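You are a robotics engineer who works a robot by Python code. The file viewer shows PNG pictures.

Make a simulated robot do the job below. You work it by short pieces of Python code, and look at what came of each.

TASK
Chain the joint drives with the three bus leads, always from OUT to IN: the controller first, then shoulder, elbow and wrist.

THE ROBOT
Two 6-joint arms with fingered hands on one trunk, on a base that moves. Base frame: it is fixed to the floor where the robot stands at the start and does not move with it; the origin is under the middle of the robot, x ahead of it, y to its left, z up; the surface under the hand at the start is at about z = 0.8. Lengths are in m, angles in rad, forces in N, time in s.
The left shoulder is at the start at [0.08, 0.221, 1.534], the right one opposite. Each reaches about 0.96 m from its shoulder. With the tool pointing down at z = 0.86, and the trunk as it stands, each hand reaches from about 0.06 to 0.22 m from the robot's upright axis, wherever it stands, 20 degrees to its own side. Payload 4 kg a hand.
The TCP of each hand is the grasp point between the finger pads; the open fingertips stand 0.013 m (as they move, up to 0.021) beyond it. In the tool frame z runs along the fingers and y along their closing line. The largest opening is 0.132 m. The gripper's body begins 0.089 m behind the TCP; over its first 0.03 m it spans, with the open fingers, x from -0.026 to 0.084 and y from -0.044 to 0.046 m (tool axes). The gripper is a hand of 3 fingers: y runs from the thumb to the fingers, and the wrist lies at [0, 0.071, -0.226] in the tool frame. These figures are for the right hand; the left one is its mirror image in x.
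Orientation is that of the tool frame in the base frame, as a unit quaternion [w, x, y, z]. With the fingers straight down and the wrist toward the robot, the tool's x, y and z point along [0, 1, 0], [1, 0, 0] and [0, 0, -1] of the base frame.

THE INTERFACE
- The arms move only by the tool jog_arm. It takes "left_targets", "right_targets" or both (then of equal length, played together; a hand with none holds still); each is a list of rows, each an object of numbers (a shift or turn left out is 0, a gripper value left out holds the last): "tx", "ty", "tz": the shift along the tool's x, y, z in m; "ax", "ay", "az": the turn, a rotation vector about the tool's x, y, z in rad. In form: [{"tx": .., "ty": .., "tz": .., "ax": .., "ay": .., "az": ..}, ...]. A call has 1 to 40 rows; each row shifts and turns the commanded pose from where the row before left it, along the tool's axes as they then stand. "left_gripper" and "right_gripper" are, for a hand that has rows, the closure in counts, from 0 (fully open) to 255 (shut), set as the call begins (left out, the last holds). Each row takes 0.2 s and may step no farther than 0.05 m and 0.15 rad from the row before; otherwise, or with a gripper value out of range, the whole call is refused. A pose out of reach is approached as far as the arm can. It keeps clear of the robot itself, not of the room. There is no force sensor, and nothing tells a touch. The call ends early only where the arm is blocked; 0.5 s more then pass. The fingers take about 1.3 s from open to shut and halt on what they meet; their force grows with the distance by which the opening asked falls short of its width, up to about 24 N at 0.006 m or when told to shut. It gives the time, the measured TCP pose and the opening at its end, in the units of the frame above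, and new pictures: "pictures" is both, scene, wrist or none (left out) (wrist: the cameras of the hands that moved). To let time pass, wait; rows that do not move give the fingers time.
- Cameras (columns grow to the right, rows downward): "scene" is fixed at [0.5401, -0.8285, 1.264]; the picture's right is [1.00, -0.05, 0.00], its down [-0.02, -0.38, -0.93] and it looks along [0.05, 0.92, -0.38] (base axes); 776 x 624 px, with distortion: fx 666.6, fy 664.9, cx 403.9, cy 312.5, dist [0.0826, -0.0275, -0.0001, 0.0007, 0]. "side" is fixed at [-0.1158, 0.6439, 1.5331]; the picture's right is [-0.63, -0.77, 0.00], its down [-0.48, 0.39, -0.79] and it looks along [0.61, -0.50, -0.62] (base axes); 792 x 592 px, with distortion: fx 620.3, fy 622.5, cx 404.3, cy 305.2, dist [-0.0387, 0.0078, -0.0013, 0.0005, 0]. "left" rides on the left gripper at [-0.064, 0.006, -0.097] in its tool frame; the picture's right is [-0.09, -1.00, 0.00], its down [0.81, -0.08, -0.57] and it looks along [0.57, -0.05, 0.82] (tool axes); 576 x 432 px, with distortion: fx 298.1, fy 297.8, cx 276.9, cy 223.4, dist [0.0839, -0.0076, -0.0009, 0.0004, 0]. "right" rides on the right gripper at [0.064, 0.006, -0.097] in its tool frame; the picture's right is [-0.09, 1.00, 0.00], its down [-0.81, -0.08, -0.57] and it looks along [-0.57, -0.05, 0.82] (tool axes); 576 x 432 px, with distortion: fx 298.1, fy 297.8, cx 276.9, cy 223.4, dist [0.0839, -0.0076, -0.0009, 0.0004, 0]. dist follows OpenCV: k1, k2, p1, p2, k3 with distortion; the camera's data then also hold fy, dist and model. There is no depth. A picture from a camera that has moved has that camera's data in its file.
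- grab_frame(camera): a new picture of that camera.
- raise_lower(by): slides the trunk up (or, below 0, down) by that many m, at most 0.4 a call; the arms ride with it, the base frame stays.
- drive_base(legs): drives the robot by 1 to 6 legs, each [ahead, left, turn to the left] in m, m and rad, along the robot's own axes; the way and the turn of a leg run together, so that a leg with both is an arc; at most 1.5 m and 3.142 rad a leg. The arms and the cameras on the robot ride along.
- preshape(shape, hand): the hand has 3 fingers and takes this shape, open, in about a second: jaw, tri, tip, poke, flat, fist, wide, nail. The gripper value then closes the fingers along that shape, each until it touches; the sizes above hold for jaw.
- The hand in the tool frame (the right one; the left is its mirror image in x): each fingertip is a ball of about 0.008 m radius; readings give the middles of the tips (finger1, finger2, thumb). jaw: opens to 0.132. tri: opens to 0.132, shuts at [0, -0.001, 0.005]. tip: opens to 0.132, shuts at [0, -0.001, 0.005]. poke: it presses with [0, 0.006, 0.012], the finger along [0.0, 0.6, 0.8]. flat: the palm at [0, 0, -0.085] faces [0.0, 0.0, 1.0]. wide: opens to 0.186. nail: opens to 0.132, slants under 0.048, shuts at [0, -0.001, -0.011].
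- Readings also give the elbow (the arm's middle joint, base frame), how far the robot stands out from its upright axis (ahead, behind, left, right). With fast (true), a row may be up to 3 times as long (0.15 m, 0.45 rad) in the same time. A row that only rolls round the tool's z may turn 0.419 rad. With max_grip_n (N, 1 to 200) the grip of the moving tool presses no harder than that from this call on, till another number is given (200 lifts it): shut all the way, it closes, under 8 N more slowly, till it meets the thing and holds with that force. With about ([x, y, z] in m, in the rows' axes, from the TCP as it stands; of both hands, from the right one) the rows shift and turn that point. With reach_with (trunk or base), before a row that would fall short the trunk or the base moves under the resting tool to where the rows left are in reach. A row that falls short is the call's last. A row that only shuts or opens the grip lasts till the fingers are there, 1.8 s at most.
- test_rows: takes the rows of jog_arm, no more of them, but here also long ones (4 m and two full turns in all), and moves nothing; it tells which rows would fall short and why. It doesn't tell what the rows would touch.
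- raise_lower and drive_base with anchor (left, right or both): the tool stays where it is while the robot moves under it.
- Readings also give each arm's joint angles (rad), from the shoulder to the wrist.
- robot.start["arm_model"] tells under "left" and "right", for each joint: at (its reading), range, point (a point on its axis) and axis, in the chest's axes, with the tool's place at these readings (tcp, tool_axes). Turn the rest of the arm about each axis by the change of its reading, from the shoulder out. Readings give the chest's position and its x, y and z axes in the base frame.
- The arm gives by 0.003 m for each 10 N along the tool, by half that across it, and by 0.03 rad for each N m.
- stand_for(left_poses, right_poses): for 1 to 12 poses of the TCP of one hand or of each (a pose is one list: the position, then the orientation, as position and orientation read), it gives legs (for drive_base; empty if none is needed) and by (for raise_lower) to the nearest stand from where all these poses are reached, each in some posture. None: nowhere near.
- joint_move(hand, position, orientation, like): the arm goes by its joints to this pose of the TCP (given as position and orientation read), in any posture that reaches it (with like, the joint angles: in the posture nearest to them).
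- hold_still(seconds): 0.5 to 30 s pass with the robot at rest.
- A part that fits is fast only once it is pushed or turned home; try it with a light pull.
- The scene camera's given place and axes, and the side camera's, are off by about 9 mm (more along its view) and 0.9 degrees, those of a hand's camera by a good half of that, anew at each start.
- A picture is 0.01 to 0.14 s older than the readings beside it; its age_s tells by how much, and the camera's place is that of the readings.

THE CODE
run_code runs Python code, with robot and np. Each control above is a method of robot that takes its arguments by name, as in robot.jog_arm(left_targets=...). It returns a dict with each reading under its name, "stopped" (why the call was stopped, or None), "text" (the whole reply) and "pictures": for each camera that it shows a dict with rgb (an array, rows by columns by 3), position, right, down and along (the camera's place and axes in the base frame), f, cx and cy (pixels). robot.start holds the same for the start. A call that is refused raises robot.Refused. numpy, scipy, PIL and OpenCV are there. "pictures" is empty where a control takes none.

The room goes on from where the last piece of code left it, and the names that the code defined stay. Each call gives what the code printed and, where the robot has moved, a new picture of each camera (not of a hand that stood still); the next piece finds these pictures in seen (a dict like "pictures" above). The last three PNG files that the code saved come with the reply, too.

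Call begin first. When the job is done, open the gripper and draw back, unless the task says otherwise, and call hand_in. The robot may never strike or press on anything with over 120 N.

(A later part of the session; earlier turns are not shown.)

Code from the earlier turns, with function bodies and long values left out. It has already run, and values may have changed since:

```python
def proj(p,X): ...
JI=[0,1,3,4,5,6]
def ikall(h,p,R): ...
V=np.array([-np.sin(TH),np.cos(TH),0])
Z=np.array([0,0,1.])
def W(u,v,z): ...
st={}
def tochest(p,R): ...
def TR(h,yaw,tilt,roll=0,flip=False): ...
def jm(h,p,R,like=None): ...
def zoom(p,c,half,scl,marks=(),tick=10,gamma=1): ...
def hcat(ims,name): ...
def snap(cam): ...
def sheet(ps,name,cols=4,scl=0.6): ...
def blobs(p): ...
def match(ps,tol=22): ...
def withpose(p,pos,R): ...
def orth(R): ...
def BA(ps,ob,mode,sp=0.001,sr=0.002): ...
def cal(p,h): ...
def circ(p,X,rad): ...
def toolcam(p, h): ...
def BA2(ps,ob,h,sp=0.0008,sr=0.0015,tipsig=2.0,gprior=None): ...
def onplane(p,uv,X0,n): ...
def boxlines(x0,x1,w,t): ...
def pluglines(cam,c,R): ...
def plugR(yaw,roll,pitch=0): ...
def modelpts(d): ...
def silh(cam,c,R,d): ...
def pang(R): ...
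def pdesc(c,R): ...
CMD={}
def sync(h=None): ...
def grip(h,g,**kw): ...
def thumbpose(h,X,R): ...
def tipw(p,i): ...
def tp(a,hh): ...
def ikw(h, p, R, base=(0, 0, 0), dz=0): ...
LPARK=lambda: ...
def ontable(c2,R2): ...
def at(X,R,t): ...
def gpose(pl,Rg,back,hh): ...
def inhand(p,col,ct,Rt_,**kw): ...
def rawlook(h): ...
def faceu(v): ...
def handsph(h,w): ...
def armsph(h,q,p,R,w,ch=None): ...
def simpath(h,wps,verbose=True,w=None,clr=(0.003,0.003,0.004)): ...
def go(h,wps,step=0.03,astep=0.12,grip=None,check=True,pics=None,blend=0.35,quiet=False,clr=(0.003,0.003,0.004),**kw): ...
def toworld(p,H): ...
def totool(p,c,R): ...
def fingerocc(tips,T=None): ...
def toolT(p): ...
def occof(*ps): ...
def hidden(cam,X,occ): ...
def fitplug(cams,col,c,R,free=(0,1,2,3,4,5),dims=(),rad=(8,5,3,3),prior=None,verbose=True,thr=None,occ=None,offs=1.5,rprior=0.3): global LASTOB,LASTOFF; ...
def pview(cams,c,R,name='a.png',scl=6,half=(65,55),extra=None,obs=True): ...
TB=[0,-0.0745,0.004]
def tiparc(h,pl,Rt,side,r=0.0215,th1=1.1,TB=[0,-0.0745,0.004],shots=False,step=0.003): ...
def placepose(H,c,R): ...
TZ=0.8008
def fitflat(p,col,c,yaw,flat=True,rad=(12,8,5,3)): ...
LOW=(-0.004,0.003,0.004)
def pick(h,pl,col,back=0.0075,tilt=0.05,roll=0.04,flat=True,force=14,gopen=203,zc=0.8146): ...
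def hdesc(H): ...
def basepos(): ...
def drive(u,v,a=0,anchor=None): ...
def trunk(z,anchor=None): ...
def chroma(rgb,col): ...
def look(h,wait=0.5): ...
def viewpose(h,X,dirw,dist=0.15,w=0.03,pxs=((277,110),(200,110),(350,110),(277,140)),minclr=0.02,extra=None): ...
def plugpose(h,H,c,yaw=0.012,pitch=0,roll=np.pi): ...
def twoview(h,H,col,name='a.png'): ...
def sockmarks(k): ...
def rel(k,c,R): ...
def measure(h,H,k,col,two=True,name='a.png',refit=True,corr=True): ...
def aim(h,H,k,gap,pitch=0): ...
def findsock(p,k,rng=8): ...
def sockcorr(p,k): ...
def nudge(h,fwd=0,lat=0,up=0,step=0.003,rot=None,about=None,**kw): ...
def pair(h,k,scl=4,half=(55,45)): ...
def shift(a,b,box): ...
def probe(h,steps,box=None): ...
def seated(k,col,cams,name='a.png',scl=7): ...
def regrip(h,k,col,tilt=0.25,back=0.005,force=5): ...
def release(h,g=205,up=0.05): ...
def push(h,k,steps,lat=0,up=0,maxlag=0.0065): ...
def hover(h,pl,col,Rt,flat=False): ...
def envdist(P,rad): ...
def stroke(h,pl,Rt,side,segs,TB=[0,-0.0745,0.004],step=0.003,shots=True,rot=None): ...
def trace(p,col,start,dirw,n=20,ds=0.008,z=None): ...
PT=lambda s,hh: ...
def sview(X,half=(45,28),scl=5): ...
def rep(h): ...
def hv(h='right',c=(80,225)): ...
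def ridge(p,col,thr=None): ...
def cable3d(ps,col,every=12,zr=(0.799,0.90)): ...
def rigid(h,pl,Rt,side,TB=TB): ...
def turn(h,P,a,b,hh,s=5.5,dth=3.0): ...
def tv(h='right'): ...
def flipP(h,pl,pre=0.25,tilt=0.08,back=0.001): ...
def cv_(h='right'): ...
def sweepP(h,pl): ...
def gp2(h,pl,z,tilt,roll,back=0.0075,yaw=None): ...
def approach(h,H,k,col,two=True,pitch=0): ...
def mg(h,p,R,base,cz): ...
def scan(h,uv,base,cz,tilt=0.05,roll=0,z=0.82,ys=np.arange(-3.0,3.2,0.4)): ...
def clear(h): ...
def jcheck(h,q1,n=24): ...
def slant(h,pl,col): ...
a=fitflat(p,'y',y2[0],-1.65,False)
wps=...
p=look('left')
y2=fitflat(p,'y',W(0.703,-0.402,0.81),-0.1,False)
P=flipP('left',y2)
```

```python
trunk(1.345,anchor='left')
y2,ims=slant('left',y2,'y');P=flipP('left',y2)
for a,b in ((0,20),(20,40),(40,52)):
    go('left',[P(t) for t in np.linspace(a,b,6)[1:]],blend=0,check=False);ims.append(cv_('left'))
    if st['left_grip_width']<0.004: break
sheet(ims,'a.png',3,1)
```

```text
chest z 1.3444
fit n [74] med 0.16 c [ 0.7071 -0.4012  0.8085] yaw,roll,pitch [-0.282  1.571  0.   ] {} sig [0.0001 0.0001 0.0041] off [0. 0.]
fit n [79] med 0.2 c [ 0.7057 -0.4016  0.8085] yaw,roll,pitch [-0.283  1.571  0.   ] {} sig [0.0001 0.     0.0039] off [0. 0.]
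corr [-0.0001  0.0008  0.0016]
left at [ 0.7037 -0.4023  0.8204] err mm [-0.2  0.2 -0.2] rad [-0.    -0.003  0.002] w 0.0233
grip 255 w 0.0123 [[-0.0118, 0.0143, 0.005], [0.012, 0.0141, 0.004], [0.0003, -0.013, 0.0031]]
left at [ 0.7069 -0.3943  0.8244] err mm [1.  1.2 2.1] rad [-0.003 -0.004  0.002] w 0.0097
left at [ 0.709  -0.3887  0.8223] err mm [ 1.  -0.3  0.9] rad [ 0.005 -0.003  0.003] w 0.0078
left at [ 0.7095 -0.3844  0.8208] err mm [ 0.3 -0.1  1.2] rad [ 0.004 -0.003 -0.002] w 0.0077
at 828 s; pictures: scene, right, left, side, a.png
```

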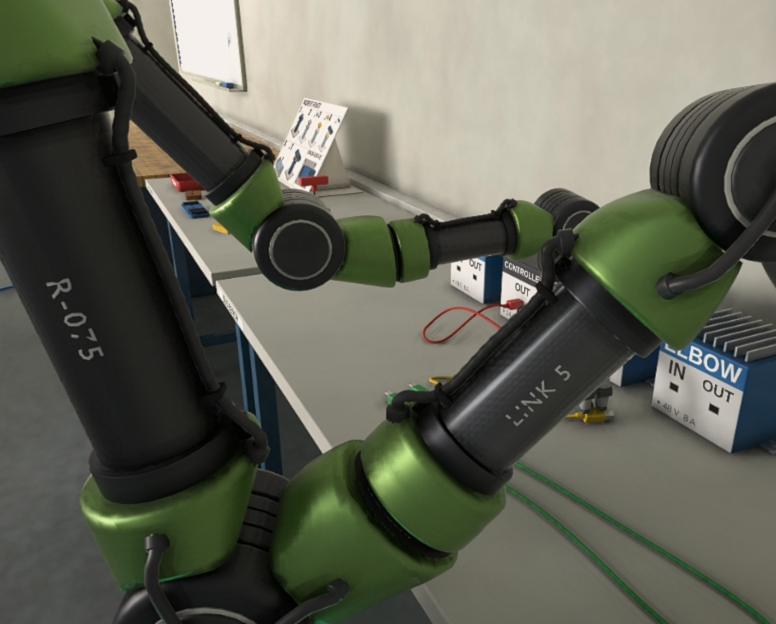

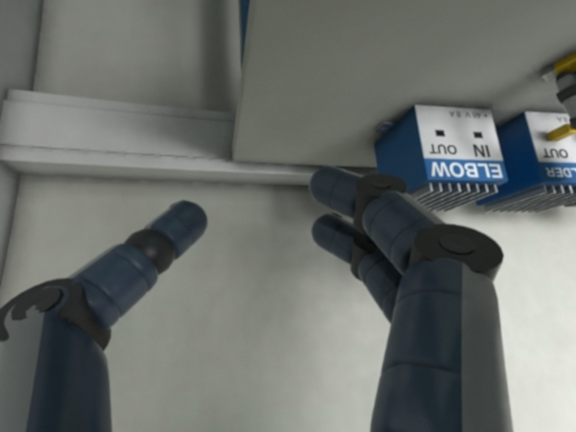

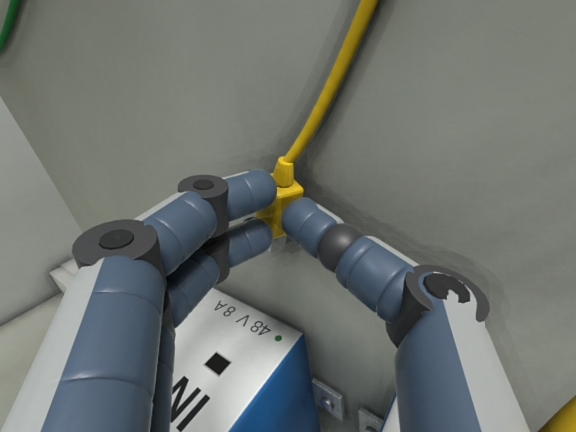

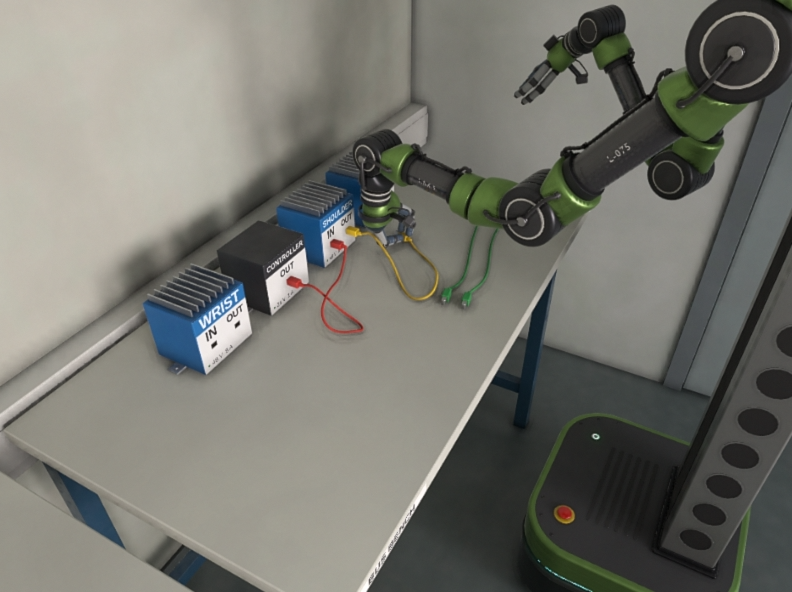

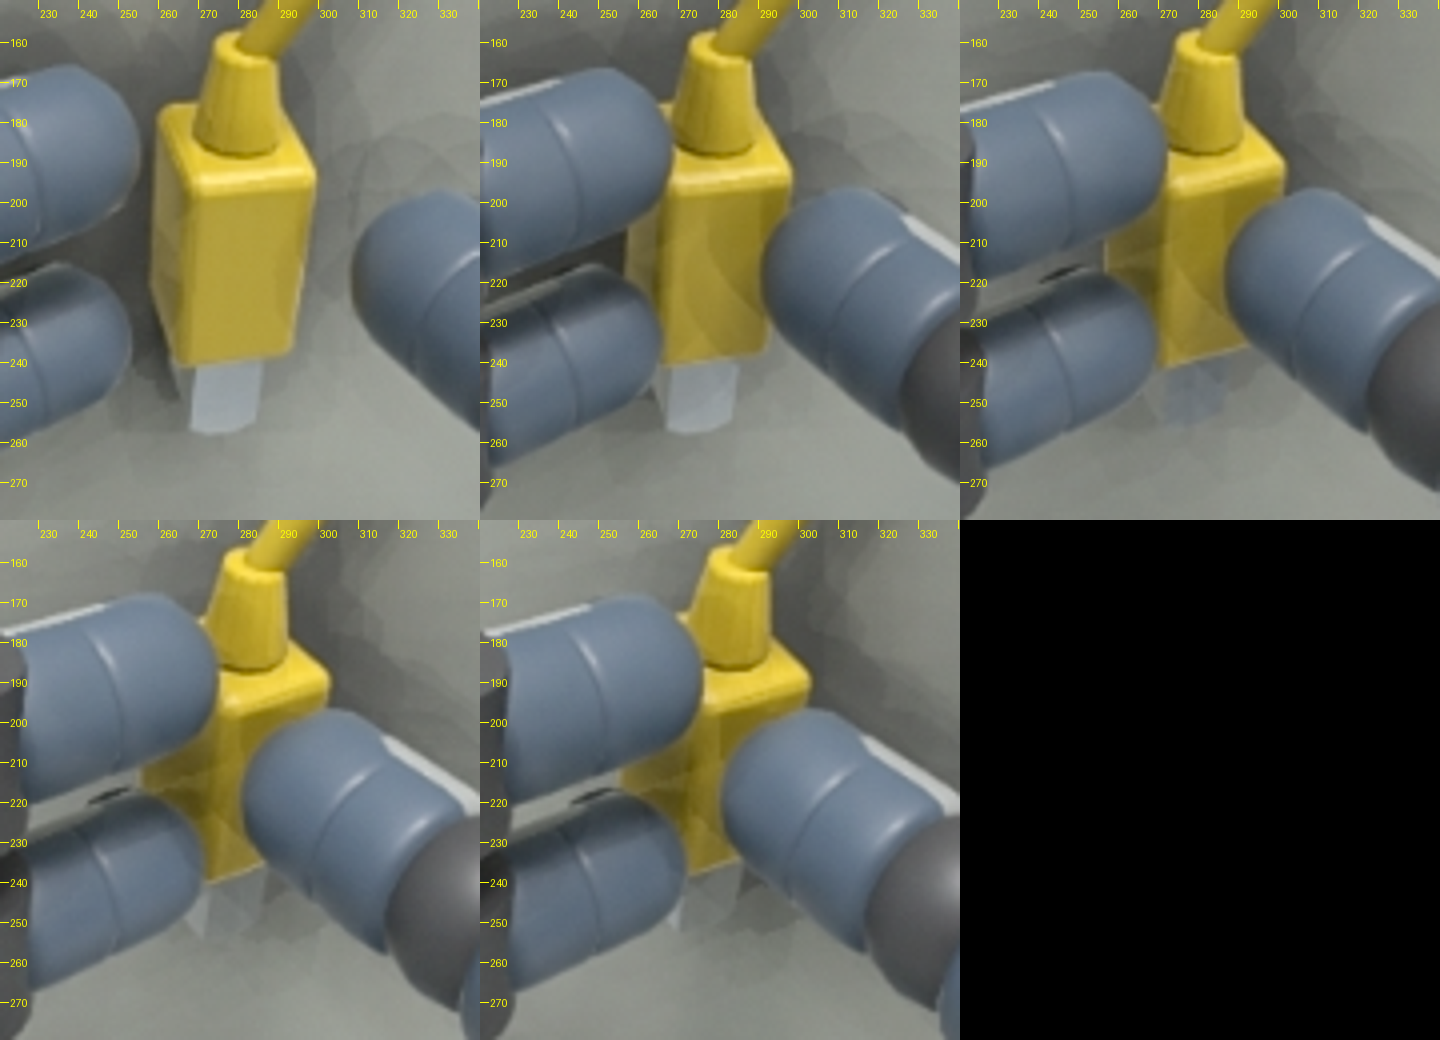

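```python
grip('left',231);ims=[cv_('left')]
S=sweepP('left',y2)
for a in ((3,0,3),(6,-1.5,7),(8.5,-2.5,11),(9.5,0,13),(10,6,15)):
    go('left',S(*a),step=0.0015,astep=0.03,blend=0,check=False,quiet=True);ims.append(cv_('left'))
go('left',[S(10,25,20),(W(0.70,-0.39,0.85),TR('left',-0.3,0.08,-0.04))],step=0.008,quiet=True,clr=LOW);grip('left',190);p=look('left')
a=fitflat(p,'y',y2[0]+V*0.012,-0.4,False);b=fitflat(p,'y',y2[0]+V*0.012,-0.4,True)
sheet(ims+[zoom(p,proj(p,b[0])[0],(40,43),6,marks=pluglines(p,*b),gamma=0.75).resize(ims[0].size)],'a.png',4,1)
```

```text
grip 231 w 0.0107 [[-0.0117, 0.0137, 0.0052], [0.012, 0.0135, 0.0042], [0.0002, -0.0139, 0.0039]]
fingers rel piv [-3.2 23.5]
grip 190 w 0.0332 [[-0.0121, 0.0247, 0.0046], [0.0119, 0.0248, 0.0052], [-0.0005, -0.026, 0.0037]]
fit n [66] med 0.24 c [ 0.7083 -0.4013  0.8085] yaw,roll,pitch [-0.418  1.571  0.   ] {} sig [0.0001 0.0001 0.0054] off [0. 0.]
fit n [66] med 1.43 c [ 0.7098 -0.4018  0.8075] yaw,roll,pitch [-0.415  3.142  0.   ] {} sig [0.0001 0.0003 0.0153] off [0. 0.]
at 839 s; pictures: scene, left, side, a.png
```

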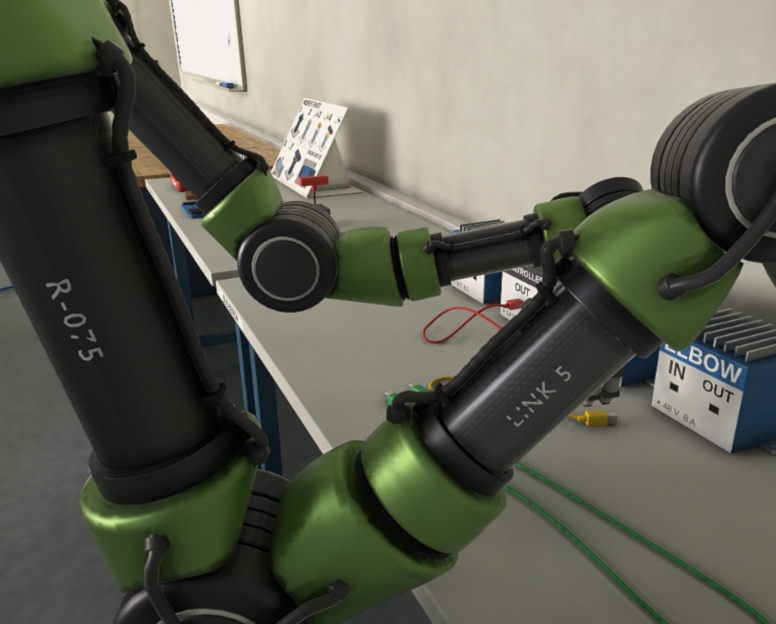

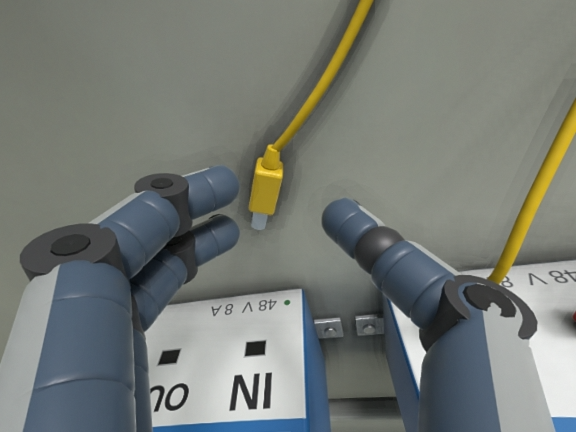

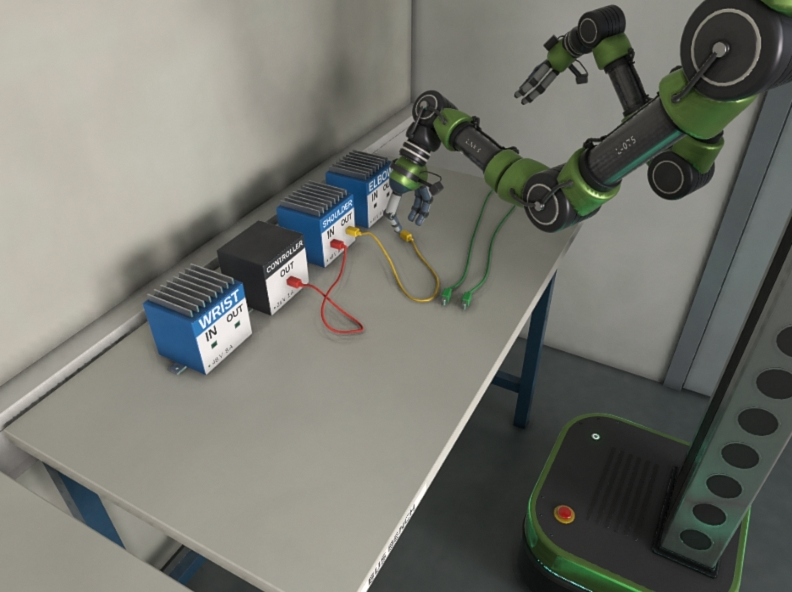

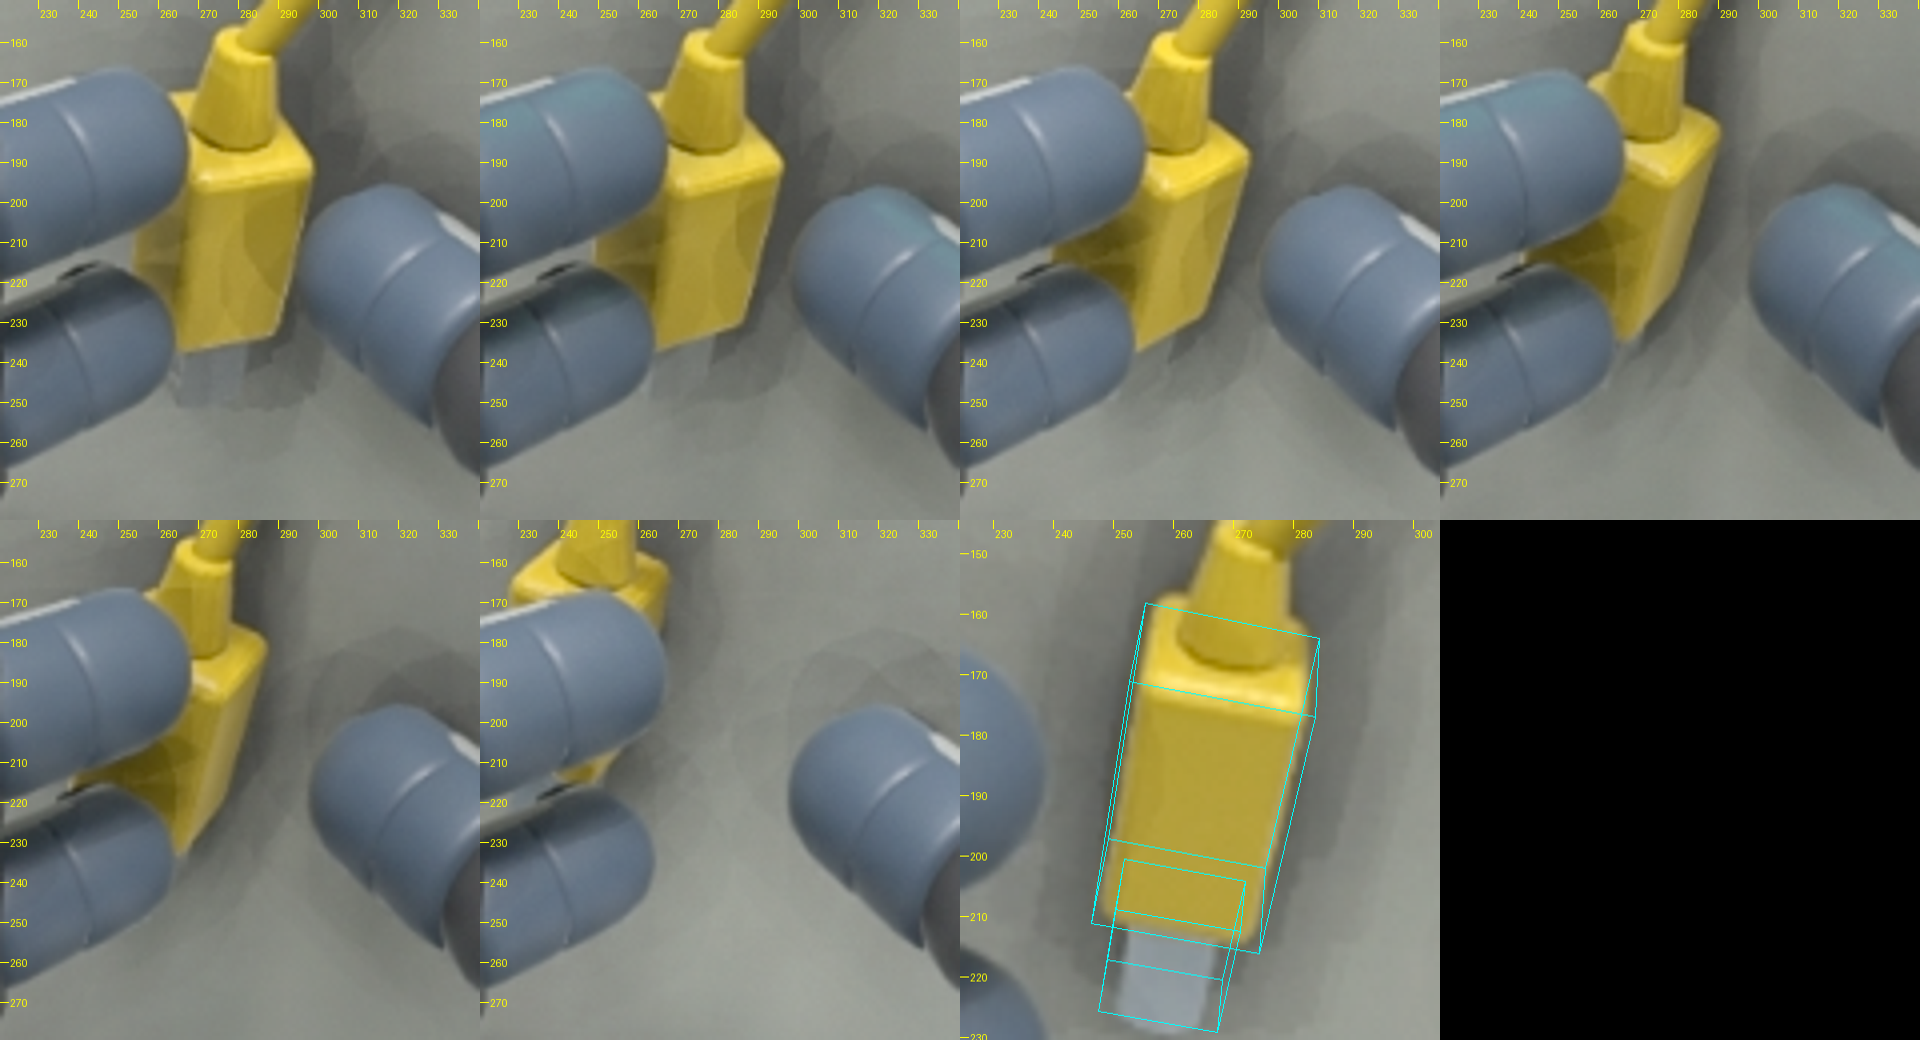

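```python
y2=a
go('left',[(W(0.68,-0.36,0.92),TR('left',-0.5,0.3)),(W(0.60,-0.15,1.06),TR('left',-0.8,0.65))],quiet=True,grip=0)
P=flipP('right',y2)
for base,cz in (((0.06,-0.13,0),1.365),((0.06,-0.09,0),1.365),((0.06,-0.09,0),1.345)):
    print(base,cz,[[np.round(q[JI],2).tolist() for q in ikw('right',*P(t),base=base,dz=cz-1.533) if q[5]<0] for t in (0,58)],[np.round(q[JI],2).tolist() for q in ikw('right',W(0.70,-0.42,0.82),TR('right',-0.9,0.3,0.08),base=base,dz=cz-1.533) if q[5]<0])
```

```text
(0.06, -0.13, 0) 1.365 [[[-0.12, 0.7, 0.73, -0.86, -1.86, -1.08]], [[0.3, 0.39, 1.27, 0.05, -1.6, -1.4]]] [[-0.03, 0.51, 1.12, -0.61, -1.96, -0.66]]
(0.06, -0.09, 0) 1.365 [[[-0.05, 0.69, 0.76, -0.88, -1.82, -1.14]], [[0.37, 0.43, 1.21, 0.06, -1.58, -1.47]]] [[0.04, 0.51, 1.12, -0.63, -1.92, -0.73]]
(0.06, -0.09, 0) 1.345 [[[-0.05, 0.67, 0.85, -0.9, -1.86, -1.2]], [[0.37, 0.43, 1.27, 0.06, -1.64, -1.47]]] [[0.04, 0.51, 1.18, -0.64, -1.97, -0.76]]
at 842 s; pictures: scene, left, side
```

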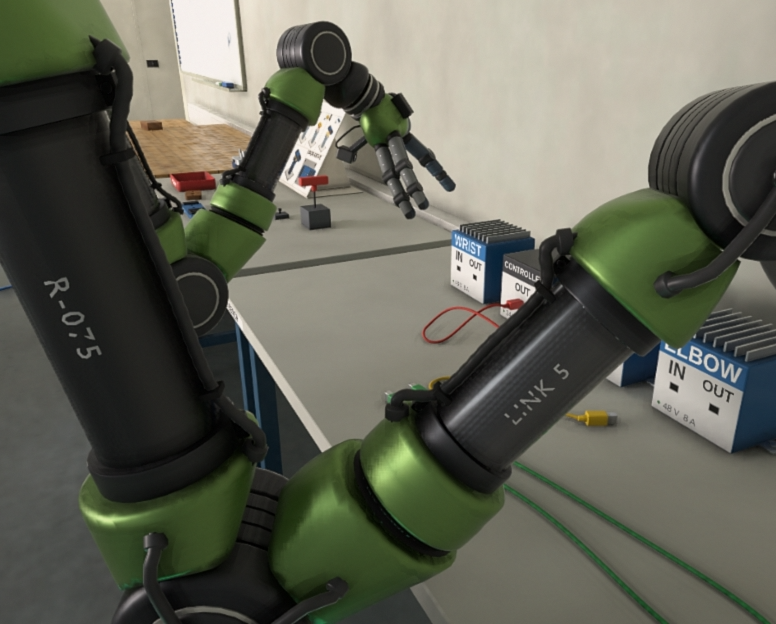

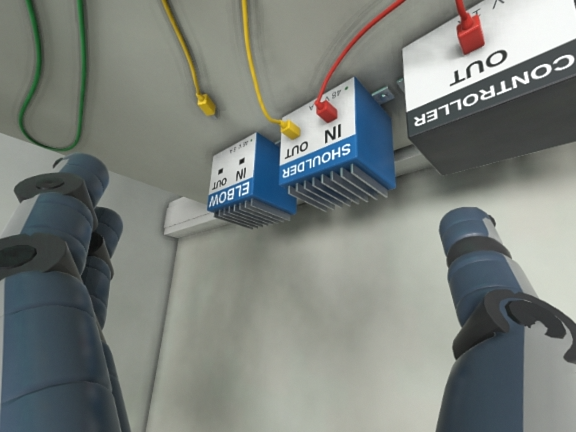

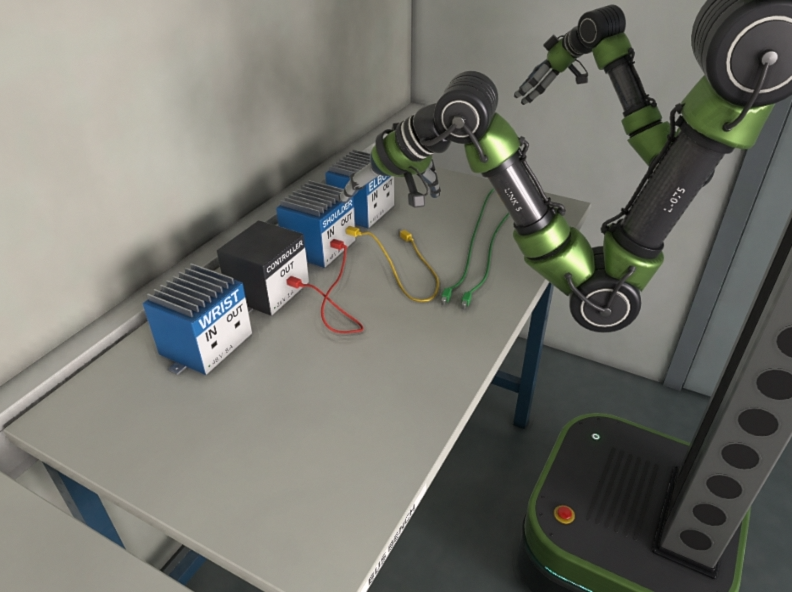

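```python
trunk(1.362);drive(0.06,-0.10);clear('left');clear('right')
P=flipP('right',y2)
go('right',[(W(0.68,-0.42,0.93),TR('right',0.0,0.35,0.0)),P(0,0,45)],quiet=True)
y2,ims=slant('right',y2,'y');P=flipP('right',y2)
for a,b in ((0,20),(20,40),(40,54)):
    go('right',[P(t,0,-0.5) for t in np.linspace(a,b,6)[1:]],blend=0,check=False);ims.append(cv_('right'))
    if st['right_grip_width']<0.004: break
sheet(ims,'a.png',3,1)
```

```text
chest z 1.3603
base [ 0.0601 -0.1029 -0.011 ] chest z 1.3604
left v range 0.072 0.263 table 0.183 box 0.211
right v range -0.541 -0.282 table 0.201 box 0.219
fit n [64] med 0.2 c [ 0.7078 -0.4016  0.8085] yaw,roll,pitch [-0.411  1.571  0.   ] {} sig [0.0001 0.0001 0.0056] off [0. 0.]
fit n [59] med 0.21 c [ 0.7082 -0.402   0.8085] yaw,roll,pitch [-0.409  1.571  0.   ] {} sig [0.0001 0.0001 0.0049] off [0. 0.]
corr [-0.0002 -0.0003  0.    ]
right at [ 0.709  -0.3995  0.821 ] err mm [1.4 0.5 0.4] rad [0.002 0.006 0.006] w 0.0226
grip 255 w 0.011 [[0.0124, 0.0124, 0.0049], [-0.0113, 0.0129, 0.0051], [0.0001, -0.0148, 0.0041]]
right at [ 0.7047 -0.4063  0.8221] err mm [0.1 0.4 0.3] rad [-0.001  0.005  0.007] w 0.0105
right at [ 0.7015 -0.414   0.8216] err mm [-0.2 -0.5  0.7] rad [ 0.004 -0.001  0.003] w 0.0107
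right at [ 0.699  -0.4182  0.8198] err mm [-0.8 -0.3  1. ] rad [ 0.005 -0.     0.002] w 0.0092
at 859 s; pictures: scene, right, left, side, a.png
```

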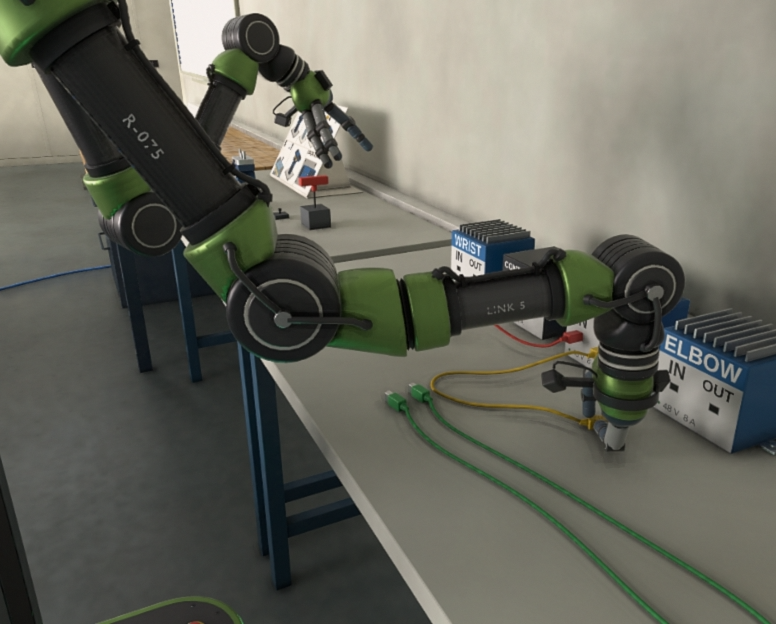

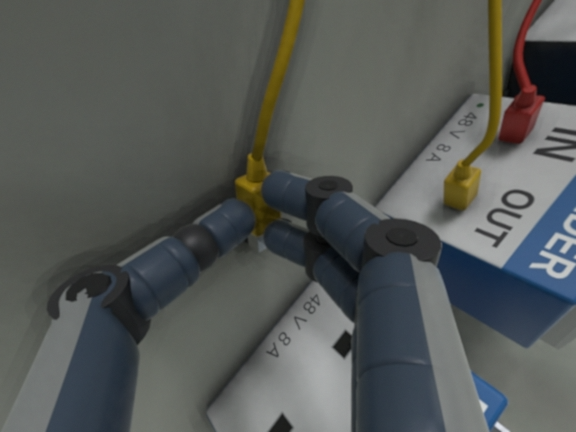

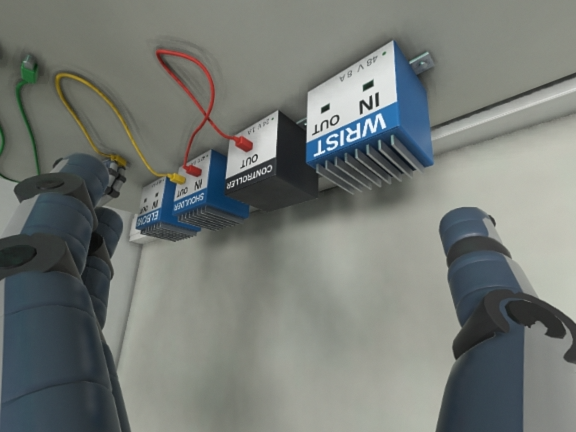

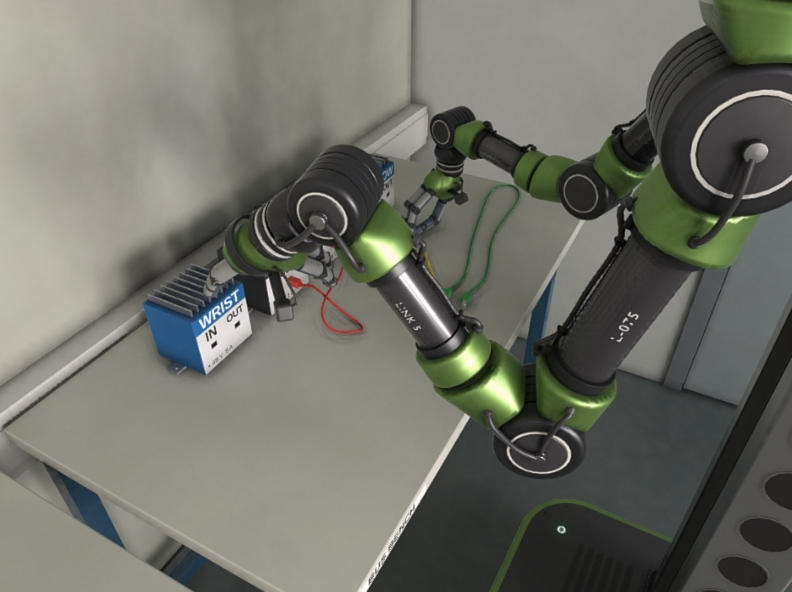

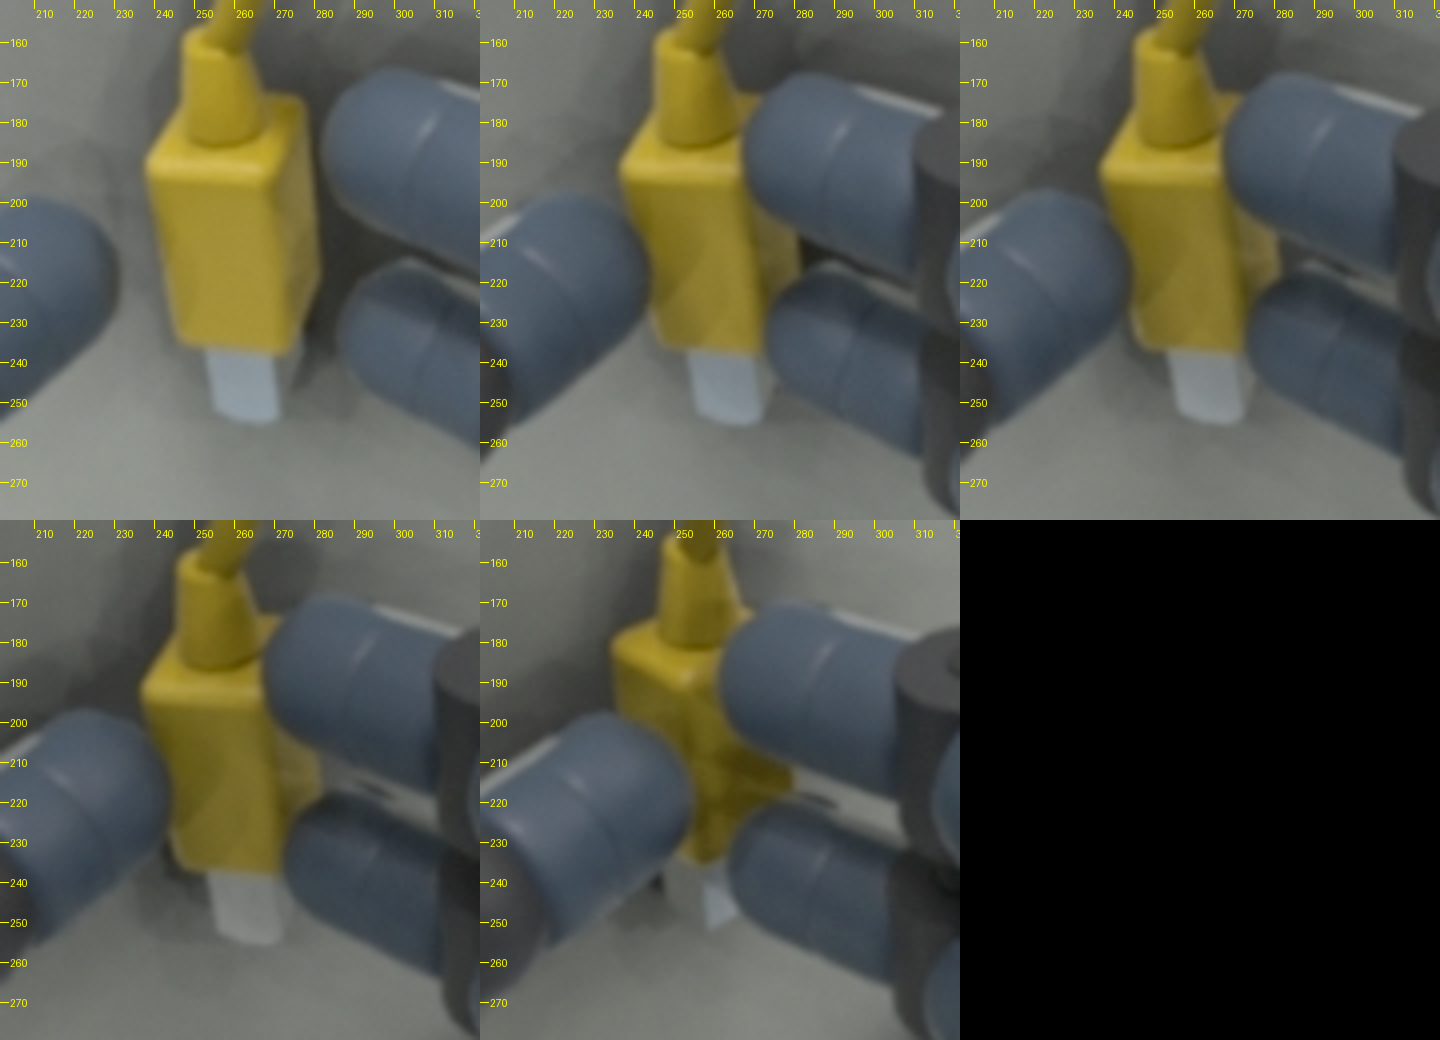

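```python
grip('right',231);ims=[cv_('right')]
S=sweepP('right',y2)
for a in ((3,0,3),(6,-1.5,7),(8.5,-2.5,11),(9.5,0,13),(10,6,15)):
    go('right',S(*a),step=0.0012,astep=0.03,blend=0,check=False,quiet=True);ims.append(cv_('right'))
go('right',[S(10,25,20),(W(0.69,-0.405,0.848),TR('right',-0.55,0.3,0.08))],step=0.008,quiet=True,clr=LOW);grip('right',190);p=look('right')
a=fitflat(p,'y',y2[0]-V*0.012,-0.6,False);b=fitflat(p,'y',y2[0]-V*0.012,-0.6,True)
sheet(ims+[zoom(p,proj(p,b[0])[0],(40,43),6,marks=pluglines(p,*b),gamma=0.75).resize(ims[0].size)],'a.png',4,1)
```

```text
grip 231 w 0.0109 [[0.0117, 0.0132, 0.0051], [-0.0124, 0.014, 0.0048], [-0.0003, -0.0133, 0.0041]]
fingers rel piv [-2.6 22.9]
grip 190 w 0.0334 [[0.012, 0.0248, 0.0048], [-0.0121, 0.0255, 0.0054], [-0.0001, -0.0257, 0.004]]
fit n [61] med 0.16 c [ 0.7064 -0.4075  0.8085] yaw,roll,pitch [-0.571  1.571  0.   ] {} sig [0.0002 0.0001 0.006 ] off [0. 0.]
fit n [62] med 1.69 c [ 0.7082 -0.4087  0.8075] yaw,roll,pitch [-0.572  3.142  0.   ] {} sig [0.0002 0.0003 0.0178] off [0. 0.]
at 869 s; pictures: scene, right, side, a.png
```

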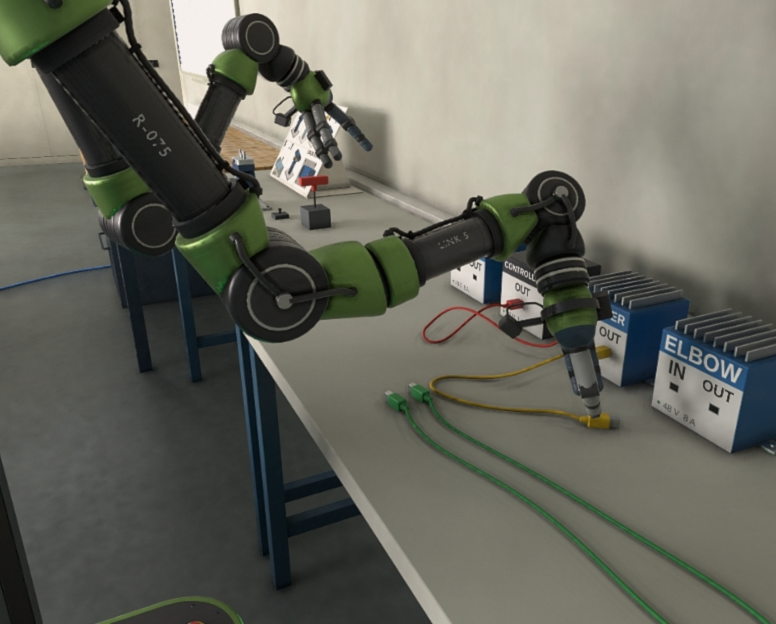

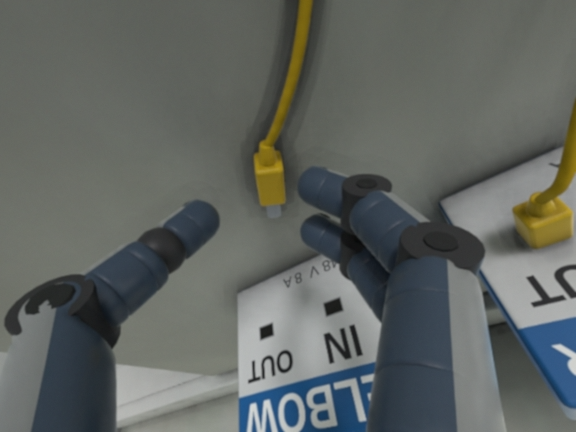

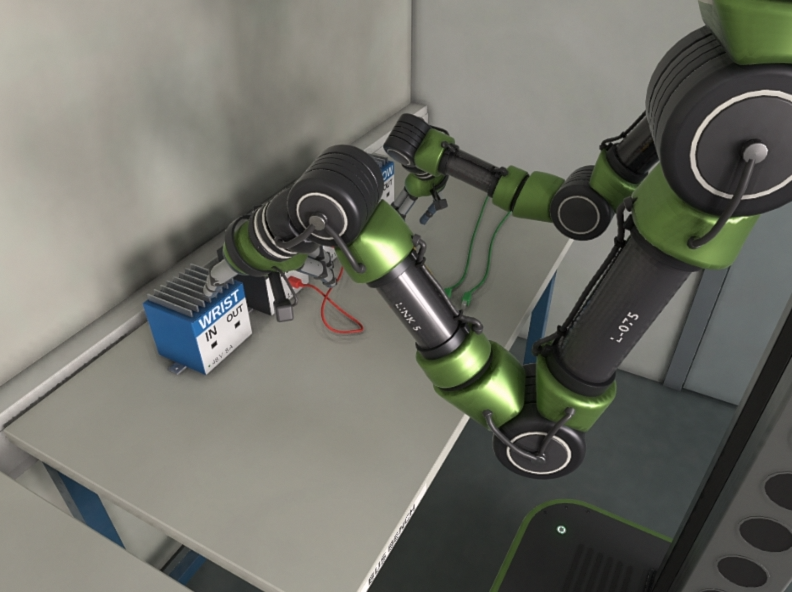

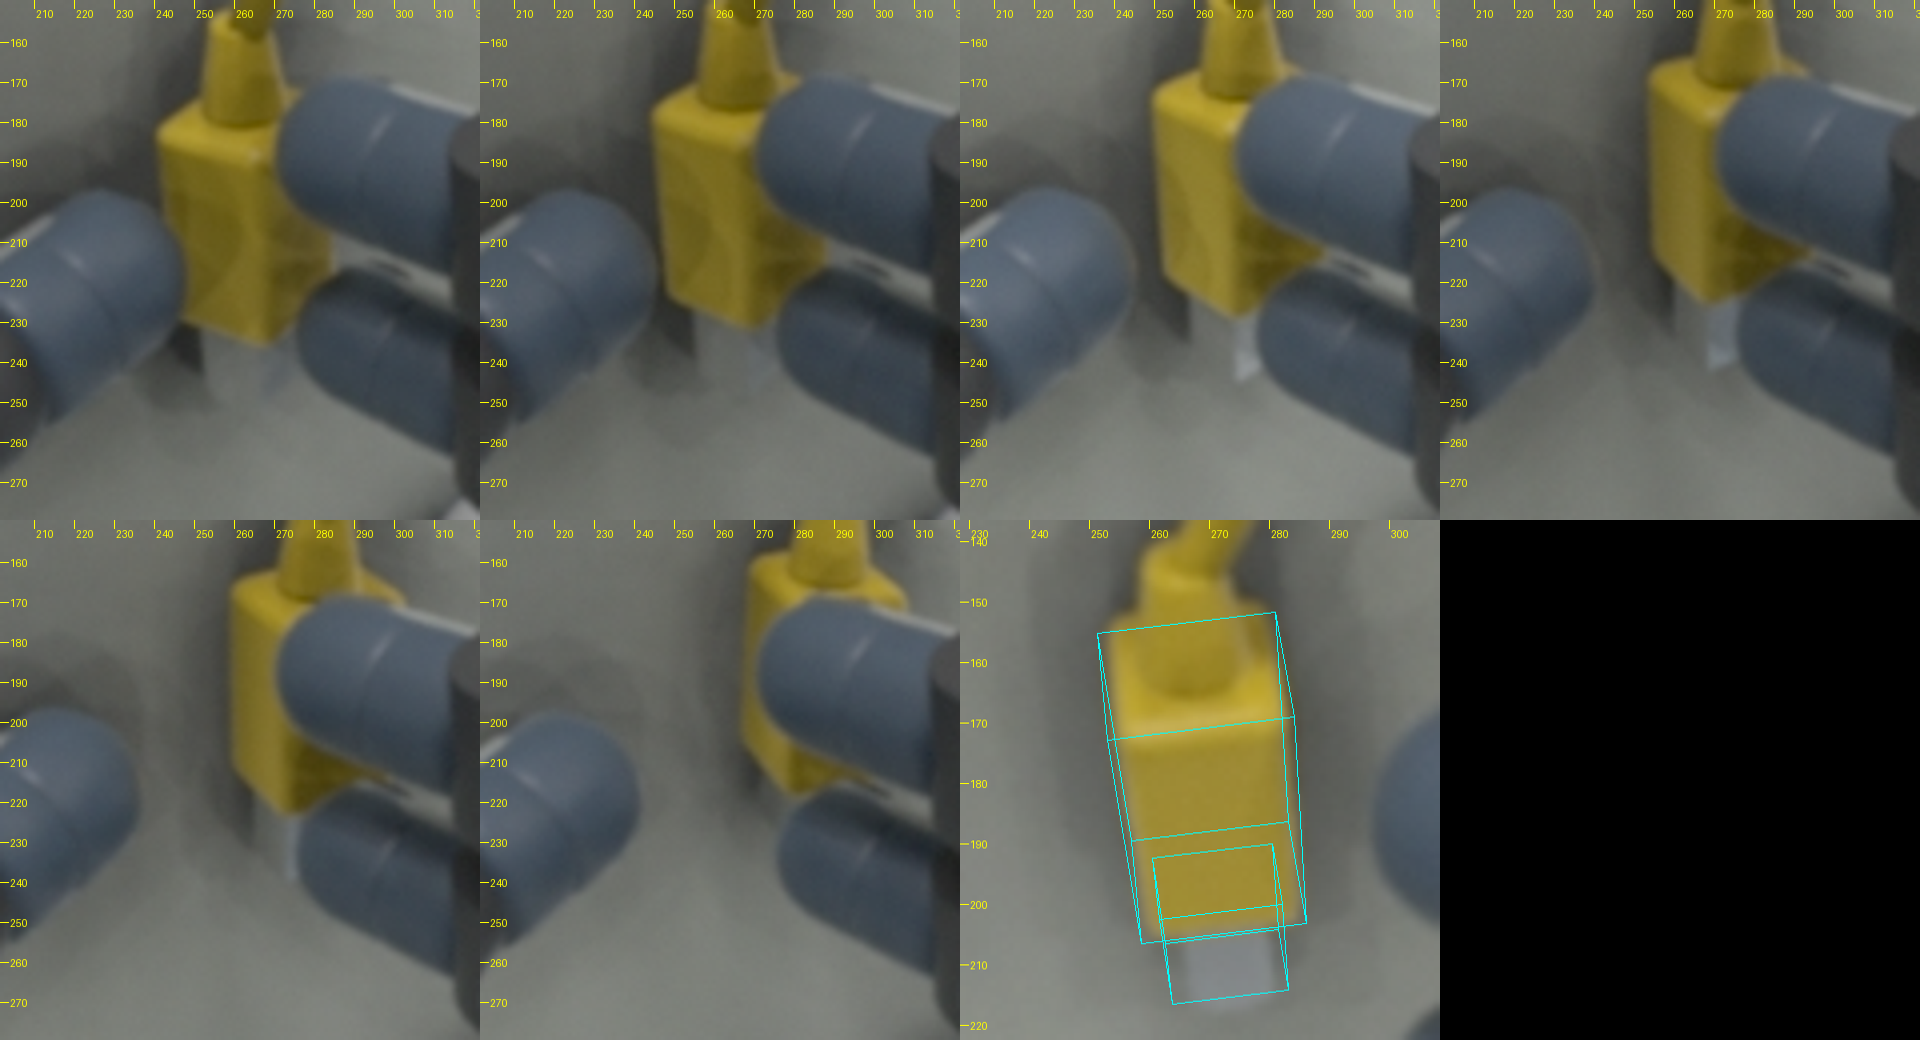

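```python
y2=a;P=flipP('right',y2)
print([[np.round(q[JI],2).tolist() for q in ikall('right',*tochest(*P(t,0,dz))) if q[5]<0] for t,dz in ((0,22),(0,0),(58,0))])
for y in (-1.7,-1.9,-2.1):
    print(y,[np.round(q[JI],2).tolist() for q in ikall('left',*tochest(*at(W(0.66,-0.372,TZ+0.01),TR('left',y,0.5,-0.2),TB))) if q[5]<0])
```

```text
[[[-0.07, 0.77, 0.68, -0.84, -1.94, -1.04]], [[-0.07, 0.81, 0.54, -0.81, -1.87, -0.96]], [[0.33, 0.38, 1.31, 0.05, -1.62, -1.28]]]
-1.7 [[-0.69, 0.53, 1.09, 0.05, -0.96, -2.36]]
-1.9 [[-0.64, 0.57, 1.02, 0.24, -0.97, -2.67]]
-2.1 [[-0.6, 0.64, 0.91, 0.4, -1.0, -2.96]]
at 869 s; pictures: none, as the robot has not moved
```

```python
y2,ims=slant('right',y2,'y');P=flipP('right',y2);ims=ims[1:]
for a,b in ((0,20),(20,40),(40,54)):
    go('right',[P(t,0,-0.5) for t in np.linspace(a,b,6)[1:]],blend=0,check=False,quiet=True)
ims.append(cv_('right'));grip('right',231)
S=sweepP('right',y2)
for a in ((3,-0.5,4),(6,-2.5,9),(8,-4,14)):
    go('right',S(*a),step=0.0012,astep=0.03,blend=0,check=False);ims.append(cv_('right'))
Rp=TR('left',-1.75,0.5,-0.2)
wps=[(W(0.60,-0.10,0.98),TR('left',-1.4,0.55,-0.1)),at(W(0.655,-0.345,TZ+0.06),Rp,TB)]
print(simpath('left',wps));go('left',wps);pL=look('left');pR=look('right',0)
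sheet(ims,'a.png',5,1)
```

```text
fit n [65] med 0.22 c [ 0.7066 -0.4073  0.8085] yaw,roll,pitch [-0.563  1.571  0.   ] {} sig [0.0001 0.0001 0.0052] off [0. 0.]
fit n [63] med 0.21 c [ 0.7077 -0.4082  0.8085] yaw,roll,pitch [-0.563  1.571  0.   ] {} sig [0.0001 0.0001 0.0047] off [0. 0.]
corr [-0.0008  0.0008  0.0006]
right at [ 0.7069 -0.4049  0.8208] err mm [-0.1  0.6  0.2] rad [0.    0.003 0.007] w 0.0218
grip 255 w 0.0105 [[0.0123, 0.0119, 0.0048], [-0.012, 0.0122, 0.0047], [0.0001, -0.0153, 0.0042]]
grip 231 w 0.0108 [[0.0119, 0.0112, 0.005], [-0.0118, 0.0107, 0.0035], [-0.0006, -0.0118, 0.0025]]
fingers rel piv [-0.1 21.7]
right at [ 0.6956 -0.4248  0.8211] err mm [ 0.7 -0.   2.1] rad [0.006 0.001 0.006] w 0.0109
right at [ 0.6926 -0.4269  0.821 ] err mm [-0.7  0.6  2.9] rad [ 0.01  -0.003  0.006] w 0.011
right at [ 0.6926 -0.4279  0.8221] err mm [0.5 1.4 4.5] rad [ 0.009 -0.004  0.002] w 0.011
  q [-0.26  0.2   2.02  0.12 -1.46 -2.44] margin 0.20 err 0.0002 clear table/box/arm mm [159. 129. 236.] [0, 0, 8]
  q [-0.64  0.48  1.32  0.11 -1.14 -2.45] margin 0.20 err 0.0003 clear table/box/arm mm [ 51. 123.  45.] [0, 0, 0]
True
left at [ 0.5852 -0.3298  0.8771] err mm [ 1.   0.4 -1.9] rad [ 0.003  0.002 -0.002] w 0.1311
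at 891 s; pictures: scene, right, left, side
```

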